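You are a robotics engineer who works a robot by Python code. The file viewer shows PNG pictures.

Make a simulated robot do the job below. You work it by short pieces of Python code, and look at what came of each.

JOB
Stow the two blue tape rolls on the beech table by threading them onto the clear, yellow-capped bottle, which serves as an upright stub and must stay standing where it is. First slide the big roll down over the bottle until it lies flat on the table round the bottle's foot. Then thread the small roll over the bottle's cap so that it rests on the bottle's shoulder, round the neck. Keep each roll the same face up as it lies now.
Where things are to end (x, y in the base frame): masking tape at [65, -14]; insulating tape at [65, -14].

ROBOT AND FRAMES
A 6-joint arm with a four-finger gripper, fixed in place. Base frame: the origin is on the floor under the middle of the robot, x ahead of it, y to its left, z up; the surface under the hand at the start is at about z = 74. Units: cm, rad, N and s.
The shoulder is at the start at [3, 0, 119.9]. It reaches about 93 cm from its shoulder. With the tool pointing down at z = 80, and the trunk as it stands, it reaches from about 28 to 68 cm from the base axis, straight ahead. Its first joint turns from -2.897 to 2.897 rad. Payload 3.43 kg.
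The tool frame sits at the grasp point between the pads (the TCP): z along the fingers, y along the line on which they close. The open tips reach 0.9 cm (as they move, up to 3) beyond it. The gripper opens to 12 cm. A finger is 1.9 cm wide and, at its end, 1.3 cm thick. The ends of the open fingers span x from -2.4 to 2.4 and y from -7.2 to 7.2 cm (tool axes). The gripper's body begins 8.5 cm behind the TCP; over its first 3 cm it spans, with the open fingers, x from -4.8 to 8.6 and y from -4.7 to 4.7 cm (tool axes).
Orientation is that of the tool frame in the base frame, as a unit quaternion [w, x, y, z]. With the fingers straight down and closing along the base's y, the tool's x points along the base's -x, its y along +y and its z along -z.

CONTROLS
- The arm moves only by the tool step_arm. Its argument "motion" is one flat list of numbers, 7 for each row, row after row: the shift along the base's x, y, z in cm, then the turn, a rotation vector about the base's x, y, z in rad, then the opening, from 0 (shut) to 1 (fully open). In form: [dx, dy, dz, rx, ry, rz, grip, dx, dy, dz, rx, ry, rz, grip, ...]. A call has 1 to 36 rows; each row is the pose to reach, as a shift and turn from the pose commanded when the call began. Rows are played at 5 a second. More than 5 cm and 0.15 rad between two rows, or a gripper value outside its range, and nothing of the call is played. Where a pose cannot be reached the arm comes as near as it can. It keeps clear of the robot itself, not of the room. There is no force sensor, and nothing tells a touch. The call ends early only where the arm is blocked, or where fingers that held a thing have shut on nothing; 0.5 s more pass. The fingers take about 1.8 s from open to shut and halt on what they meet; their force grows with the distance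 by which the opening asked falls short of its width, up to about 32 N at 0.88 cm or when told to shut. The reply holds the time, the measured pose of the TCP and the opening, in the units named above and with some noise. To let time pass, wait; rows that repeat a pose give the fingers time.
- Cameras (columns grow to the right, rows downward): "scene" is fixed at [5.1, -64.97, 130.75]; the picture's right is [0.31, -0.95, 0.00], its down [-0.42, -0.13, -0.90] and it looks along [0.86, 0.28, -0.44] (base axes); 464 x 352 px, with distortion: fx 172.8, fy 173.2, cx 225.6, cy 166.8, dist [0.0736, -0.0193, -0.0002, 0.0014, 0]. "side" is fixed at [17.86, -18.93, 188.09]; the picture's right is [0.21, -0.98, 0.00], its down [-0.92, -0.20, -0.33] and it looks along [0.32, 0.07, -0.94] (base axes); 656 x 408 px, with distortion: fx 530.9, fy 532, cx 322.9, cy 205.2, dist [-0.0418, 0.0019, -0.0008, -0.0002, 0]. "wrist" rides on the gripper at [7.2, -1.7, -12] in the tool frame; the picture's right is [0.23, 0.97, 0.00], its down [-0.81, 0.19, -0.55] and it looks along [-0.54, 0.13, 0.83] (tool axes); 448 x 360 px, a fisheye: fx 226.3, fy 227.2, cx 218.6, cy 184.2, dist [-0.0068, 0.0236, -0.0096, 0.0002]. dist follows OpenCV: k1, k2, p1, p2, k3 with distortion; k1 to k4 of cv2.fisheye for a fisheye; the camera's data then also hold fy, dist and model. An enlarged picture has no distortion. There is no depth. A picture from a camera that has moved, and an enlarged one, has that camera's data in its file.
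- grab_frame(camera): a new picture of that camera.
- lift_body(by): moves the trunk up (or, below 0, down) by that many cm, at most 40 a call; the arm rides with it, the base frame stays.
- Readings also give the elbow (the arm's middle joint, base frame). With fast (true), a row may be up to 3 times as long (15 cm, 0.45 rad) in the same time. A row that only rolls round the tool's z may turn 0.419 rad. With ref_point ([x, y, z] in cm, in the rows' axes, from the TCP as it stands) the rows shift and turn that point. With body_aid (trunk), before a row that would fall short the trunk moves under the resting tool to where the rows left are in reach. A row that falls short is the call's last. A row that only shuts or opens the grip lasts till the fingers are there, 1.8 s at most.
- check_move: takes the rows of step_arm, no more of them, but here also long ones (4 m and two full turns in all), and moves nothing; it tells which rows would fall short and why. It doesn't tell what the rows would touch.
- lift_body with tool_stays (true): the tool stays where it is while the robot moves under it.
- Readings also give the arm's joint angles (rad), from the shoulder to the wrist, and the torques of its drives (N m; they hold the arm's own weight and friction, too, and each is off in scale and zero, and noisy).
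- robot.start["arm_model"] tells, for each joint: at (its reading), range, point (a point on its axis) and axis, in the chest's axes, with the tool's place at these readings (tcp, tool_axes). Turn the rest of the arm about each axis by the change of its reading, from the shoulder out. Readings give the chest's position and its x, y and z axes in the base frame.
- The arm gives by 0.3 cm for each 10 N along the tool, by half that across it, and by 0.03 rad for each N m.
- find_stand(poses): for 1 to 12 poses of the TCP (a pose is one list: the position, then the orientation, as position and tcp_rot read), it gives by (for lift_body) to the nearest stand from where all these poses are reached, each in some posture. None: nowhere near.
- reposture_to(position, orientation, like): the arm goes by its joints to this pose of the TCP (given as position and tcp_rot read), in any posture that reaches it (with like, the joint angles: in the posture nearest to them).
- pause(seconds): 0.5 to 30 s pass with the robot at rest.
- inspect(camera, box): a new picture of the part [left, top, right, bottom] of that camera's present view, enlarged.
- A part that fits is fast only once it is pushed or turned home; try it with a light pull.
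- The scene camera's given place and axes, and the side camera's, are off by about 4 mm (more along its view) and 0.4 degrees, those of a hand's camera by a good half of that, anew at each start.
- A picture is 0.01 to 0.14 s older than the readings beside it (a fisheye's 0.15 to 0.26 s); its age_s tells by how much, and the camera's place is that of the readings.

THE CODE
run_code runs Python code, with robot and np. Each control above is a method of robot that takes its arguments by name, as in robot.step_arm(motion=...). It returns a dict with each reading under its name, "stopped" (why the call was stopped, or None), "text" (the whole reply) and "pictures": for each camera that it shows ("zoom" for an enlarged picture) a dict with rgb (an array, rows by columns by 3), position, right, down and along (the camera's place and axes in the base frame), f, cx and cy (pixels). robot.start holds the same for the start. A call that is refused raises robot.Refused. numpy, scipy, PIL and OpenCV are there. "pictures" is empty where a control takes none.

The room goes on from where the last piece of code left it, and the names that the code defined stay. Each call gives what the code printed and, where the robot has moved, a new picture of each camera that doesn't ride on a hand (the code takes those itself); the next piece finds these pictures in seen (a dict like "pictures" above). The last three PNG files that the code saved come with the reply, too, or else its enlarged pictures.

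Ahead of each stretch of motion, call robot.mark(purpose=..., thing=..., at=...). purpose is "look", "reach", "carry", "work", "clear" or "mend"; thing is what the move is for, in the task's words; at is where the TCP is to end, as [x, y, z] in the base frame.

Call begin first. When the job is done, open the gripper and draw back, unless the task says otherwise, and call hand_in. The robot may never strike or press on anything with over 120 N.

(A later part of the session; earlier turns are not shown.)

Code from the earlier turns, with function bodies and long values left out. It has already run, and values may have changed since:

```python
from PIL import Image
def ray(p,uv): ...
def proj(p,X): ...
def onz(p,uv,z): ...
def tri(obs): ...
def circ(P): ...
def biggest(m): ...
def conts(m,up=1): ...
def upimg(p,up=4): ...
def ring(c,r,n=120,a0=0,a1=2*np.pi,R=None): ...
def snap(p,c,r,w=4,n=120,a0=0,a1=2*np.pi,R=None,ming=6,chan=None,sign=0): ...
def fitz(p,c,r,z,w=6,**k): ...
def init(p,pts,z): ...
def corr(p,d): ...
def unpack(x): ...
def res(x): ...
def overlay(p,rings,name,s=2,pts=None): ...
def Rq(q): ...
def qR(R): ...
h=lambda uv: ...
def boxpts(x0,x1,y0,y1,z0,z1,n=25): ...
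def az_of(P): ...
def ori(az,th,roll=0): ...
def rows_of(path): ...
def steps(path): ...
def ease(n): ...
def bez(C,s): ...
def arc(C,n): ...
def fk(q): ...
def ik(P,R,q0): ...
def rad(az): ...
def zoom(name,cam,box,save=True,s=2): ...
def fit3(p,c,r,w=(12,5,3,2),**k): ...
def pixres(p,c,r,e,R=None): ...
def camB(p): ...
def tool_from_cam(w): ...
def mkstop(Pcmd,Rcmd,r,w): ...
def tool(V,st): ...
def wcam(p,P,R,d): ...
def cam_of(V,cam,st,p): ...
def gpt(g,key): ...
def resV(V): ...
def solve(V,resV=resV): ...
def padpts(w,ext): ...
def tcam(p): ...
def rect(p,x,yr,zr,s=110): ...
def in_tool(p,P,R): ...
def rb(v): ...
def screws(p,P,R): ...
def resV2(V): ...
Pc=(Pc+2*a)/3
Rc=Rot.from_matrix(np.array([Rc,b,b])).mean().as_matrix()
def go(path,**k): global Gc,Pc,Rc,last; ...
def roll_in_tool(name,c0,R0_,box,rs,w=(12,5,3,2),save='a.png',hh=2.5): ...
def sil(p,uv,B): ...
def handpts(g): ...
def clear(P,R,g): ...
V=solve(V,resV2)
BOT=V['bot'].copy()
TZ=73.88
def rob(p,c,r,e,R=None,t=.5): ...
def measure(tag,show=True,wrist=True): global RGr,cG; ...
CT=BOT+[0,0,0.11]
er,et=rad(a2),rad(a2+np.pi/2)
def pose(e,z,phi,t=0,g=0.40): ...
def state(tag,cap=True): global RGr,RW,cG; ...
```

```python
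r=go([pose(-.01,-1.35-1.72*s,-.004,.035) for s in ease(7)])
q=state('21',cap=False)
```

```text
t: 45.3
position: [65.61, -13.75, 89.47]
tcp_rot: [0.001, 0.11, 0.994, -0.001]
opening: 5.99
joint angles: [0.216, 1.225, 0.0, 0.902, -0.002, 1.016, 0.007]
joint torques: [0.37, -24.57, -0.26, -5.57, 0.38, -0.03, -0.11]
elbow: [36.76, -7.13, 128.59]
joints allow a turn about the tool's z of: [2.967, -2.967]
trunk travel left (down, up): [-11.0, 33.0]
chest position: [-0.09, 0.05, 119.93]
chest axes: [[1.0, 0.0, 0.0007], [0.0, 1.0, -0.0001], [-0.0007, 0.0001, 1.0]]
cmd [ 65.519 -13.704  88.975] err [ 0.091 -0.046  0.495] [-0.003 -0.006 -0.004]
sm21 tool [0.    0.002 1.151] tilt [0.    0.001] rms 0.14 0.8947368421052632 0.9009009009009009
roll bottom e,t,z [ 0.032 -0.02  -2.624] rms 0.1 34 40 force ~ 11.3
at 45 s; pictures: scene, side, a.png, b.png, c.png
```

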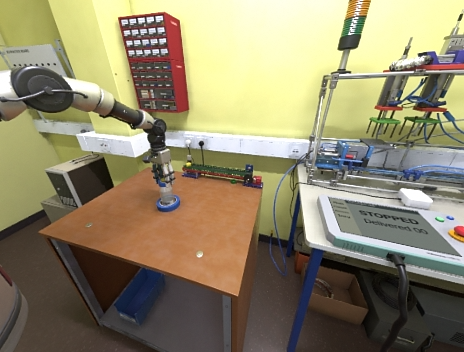

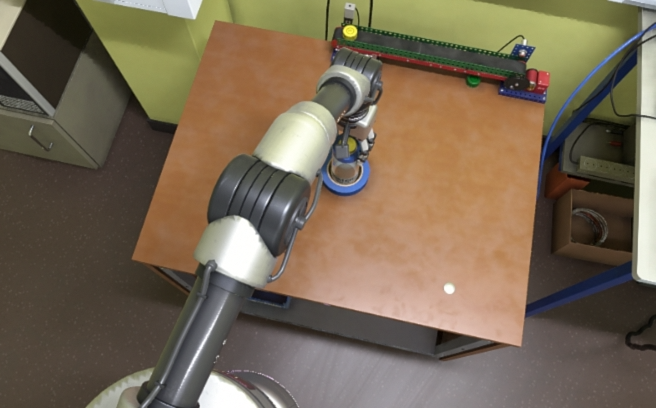

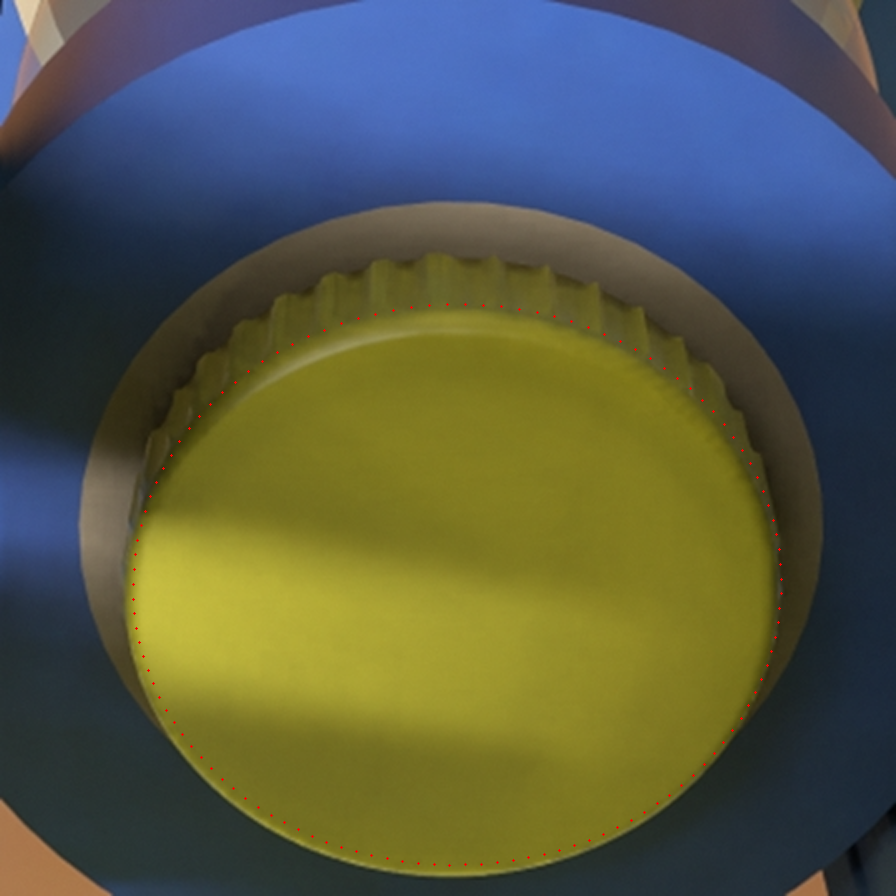

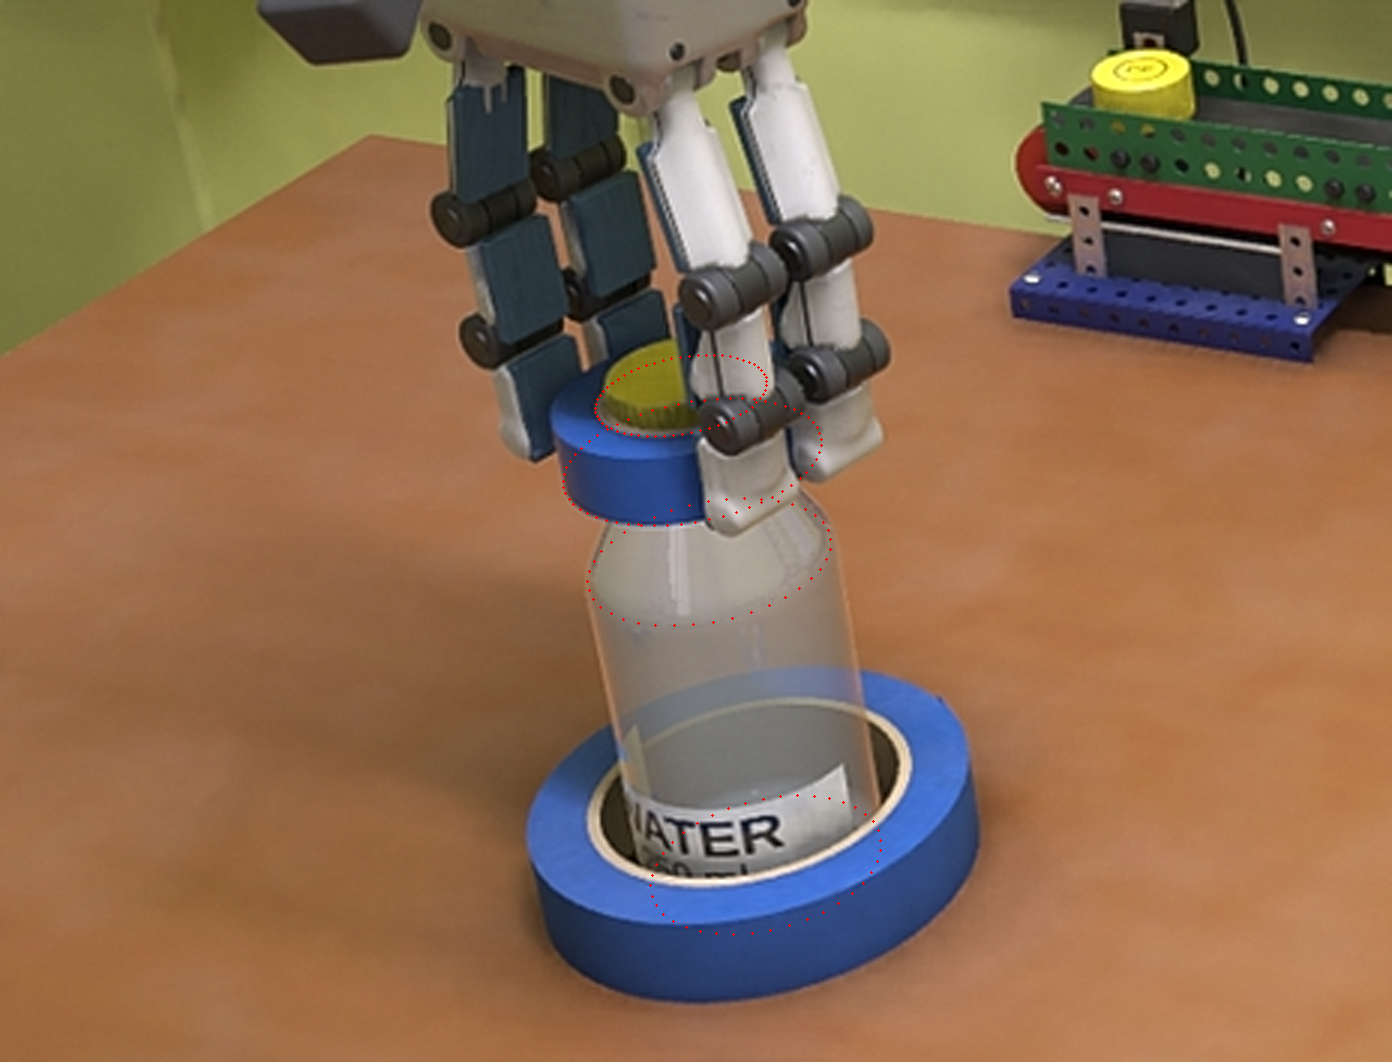

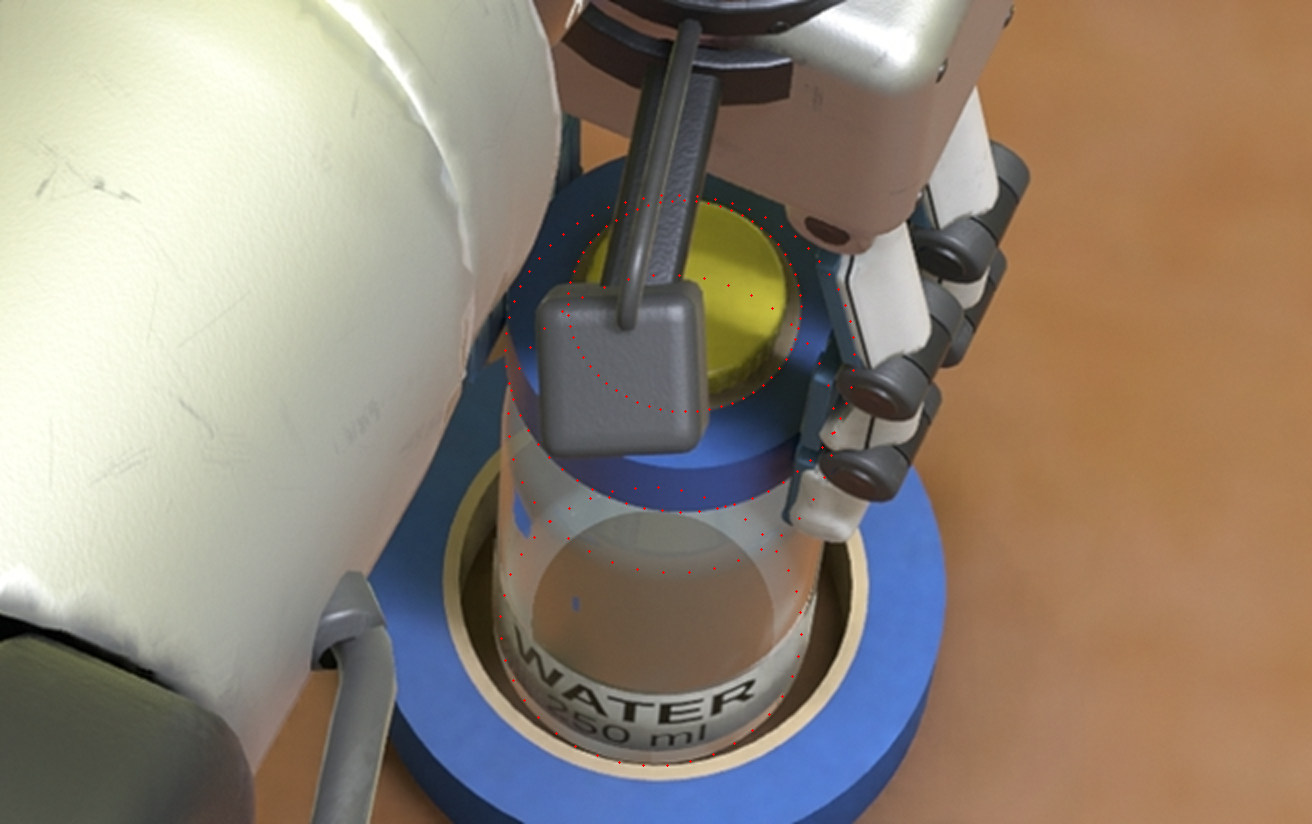

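```python
A=Pc+[0,0,0.38];END=A+[0,0,14]-9*er
robot.mark(purpose='clear',thing='small blue tape roll (insulating tape)',at=[float(v) for v in END])
path=[(A,Rc,0.40),(A,Rc,0.7)]+[(P,Rc,0.7+0.3*min(1,s*1.5)) for P,s in arc([A,A+[0,0,7],A+[0,0,11]-2*er,END],10)]
r=go(path)
ps=corr(zoom('sE','side',[305,120,385,205]),V['side']);pc=corr(zoom('cE','scene',[140,168,195,218]),V['scene'])
WE=robot.grab_frame(camera='wrist')['pictures']['wrist'];Image.fromarray(WE['rgb']).resize((896,720),Image.LANCZOS).save('w1.png')
print('cap',fitz(pc,BOT,1.73,BOT[2],w=3,chan=[-.6,-.8,0])[1:])
print('small',fitz(pc,BOT,2.043,CT[2]-2.62+1.89,w=3,chan=[-1,-.5,.6],a0=2.2,a1=5.4)[1:])
print('big',fitz(pc,BOT,4.114,TZ+2.5,w=3,chan=[-1,-.5,.6],a0=2.0,a1=5.6)[1:])
```

```text
t: 48.6
position: [56.76, -11.79, 103.29]
tcp_rot: [-0.001, 0.11, 0.994, 0.0]
opening: 11.99
joint angles: [0.216, 0.726, 0.0, 1.454, 0.0, 0.965, 0.003]
joint torques: [0.22, -25.8, -0.43, -7.7, 0.45, 0.31, -0.09]
elbow: [28.48, -5.81, 143.86]
joints allow a turn about the tool's z of: [2.967, -2.967]
trunk travel left (down, up): [-11.0, 33.0]
chest position: [0.12, -0.02, 119.86]
chest axes: [[1.0, 0.0, -0.0001], [0.0, 1.0, 0.0], [0.0001, 0.0, 1.0]]
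cmd [ 56.728 -11.774 103.355] err [ 0.032 -0.016 -0.065] [-0.001 -0.002 -0.004]
cap (array([ 65.625, -13.687,   1.753]), np.float64(0.022748326094186217))
small (array([ 65.56 , -13.73 ,   2.042]), np.float64(0.006852413579531283))
big (array([ 65.448, -13.747,   4.116]), np.float64(0.0050927866123523825))
at 49 s; pictures: scene, side, sE.png, cE.png, w1.png
```

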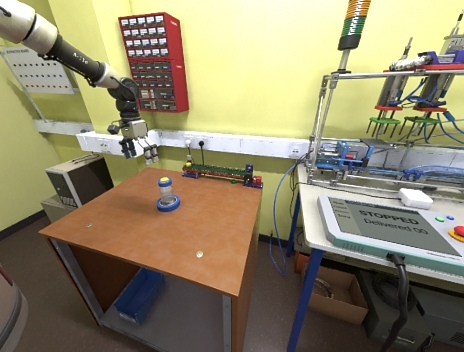

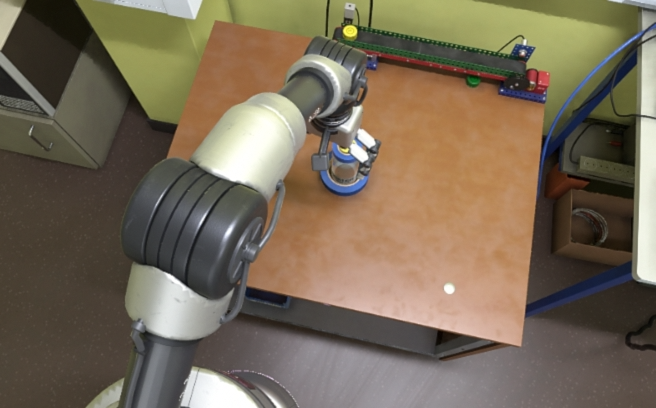

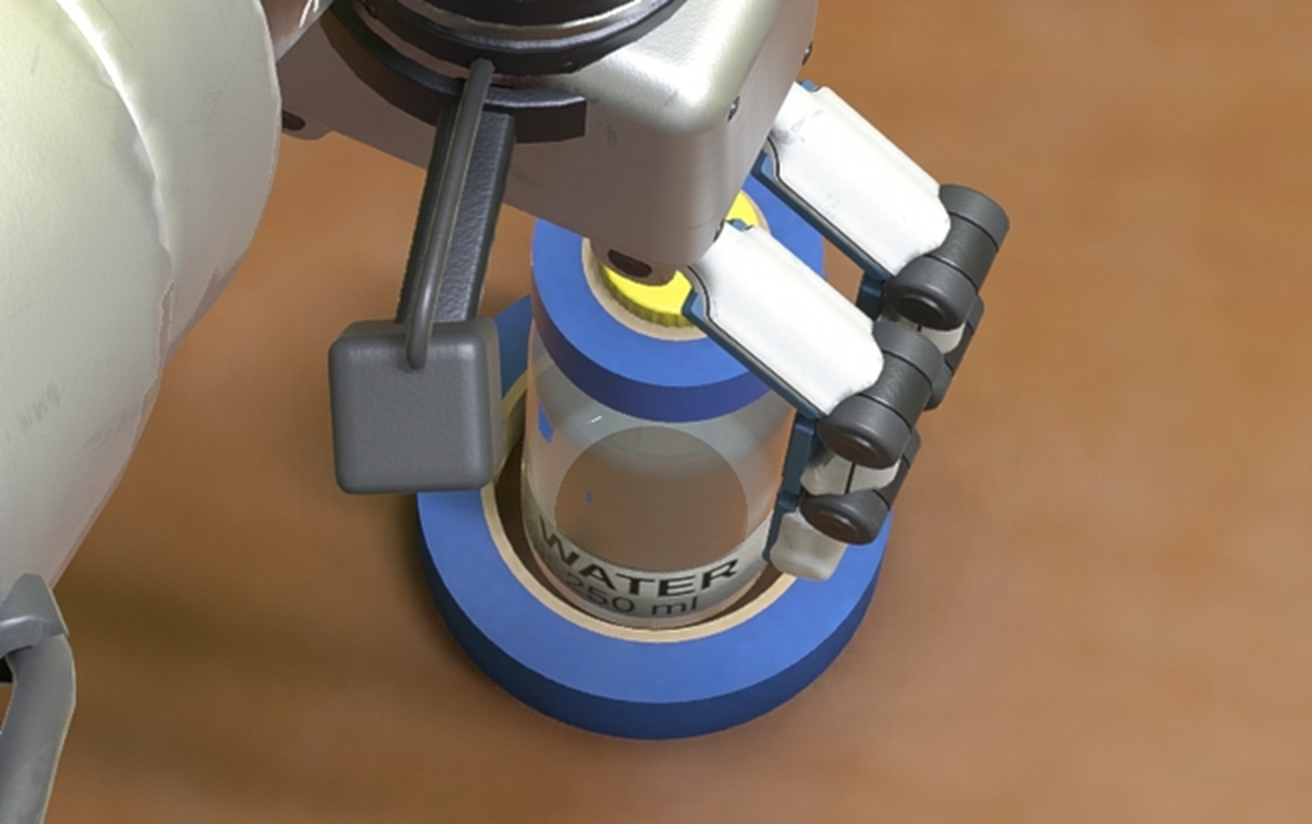

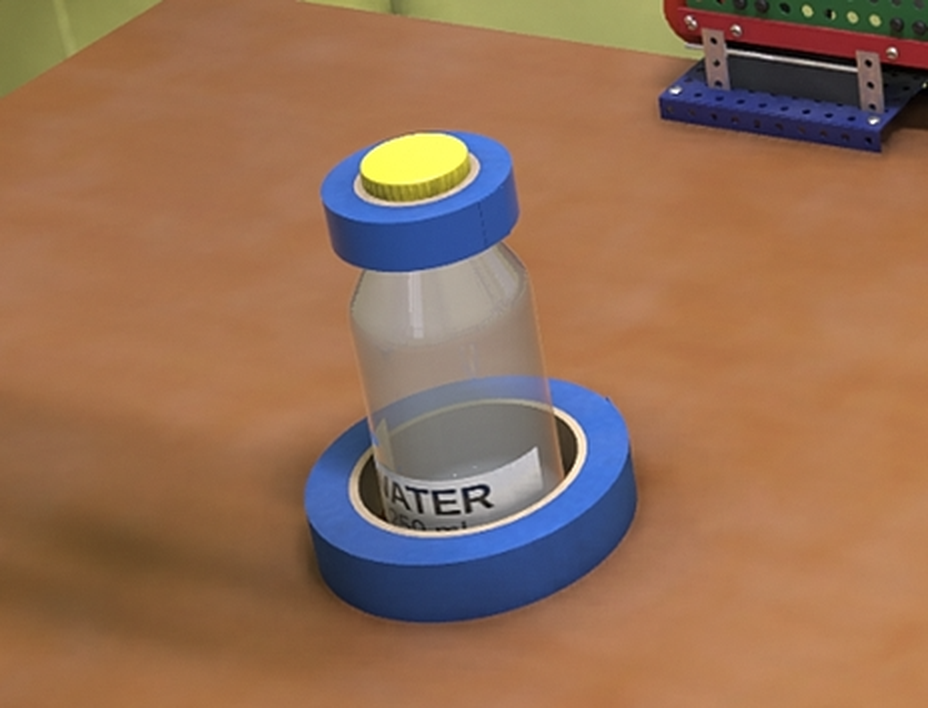

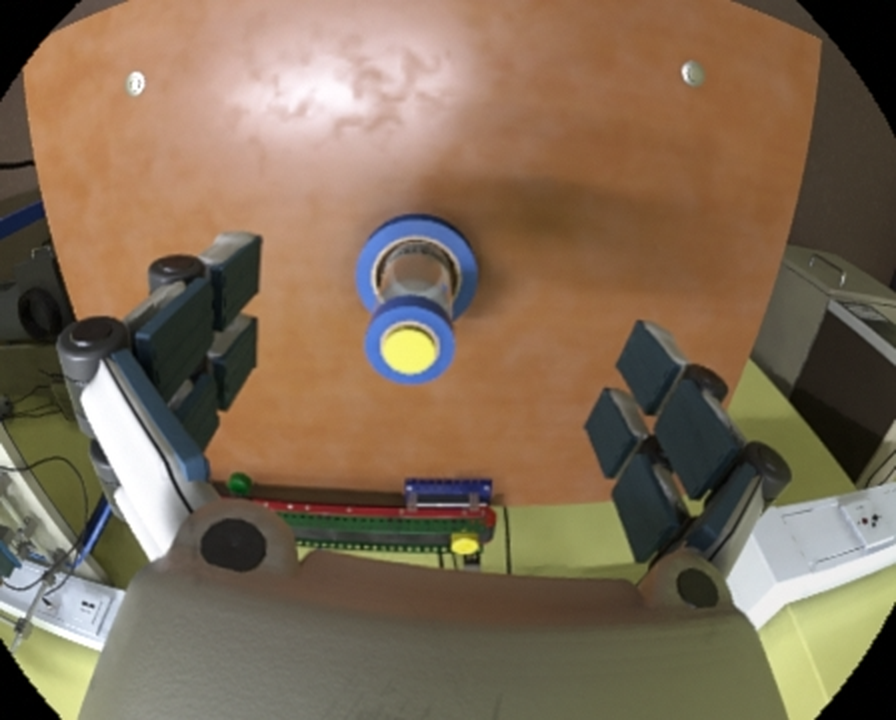

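Request:
hand_in()

```text
Handed in.
```

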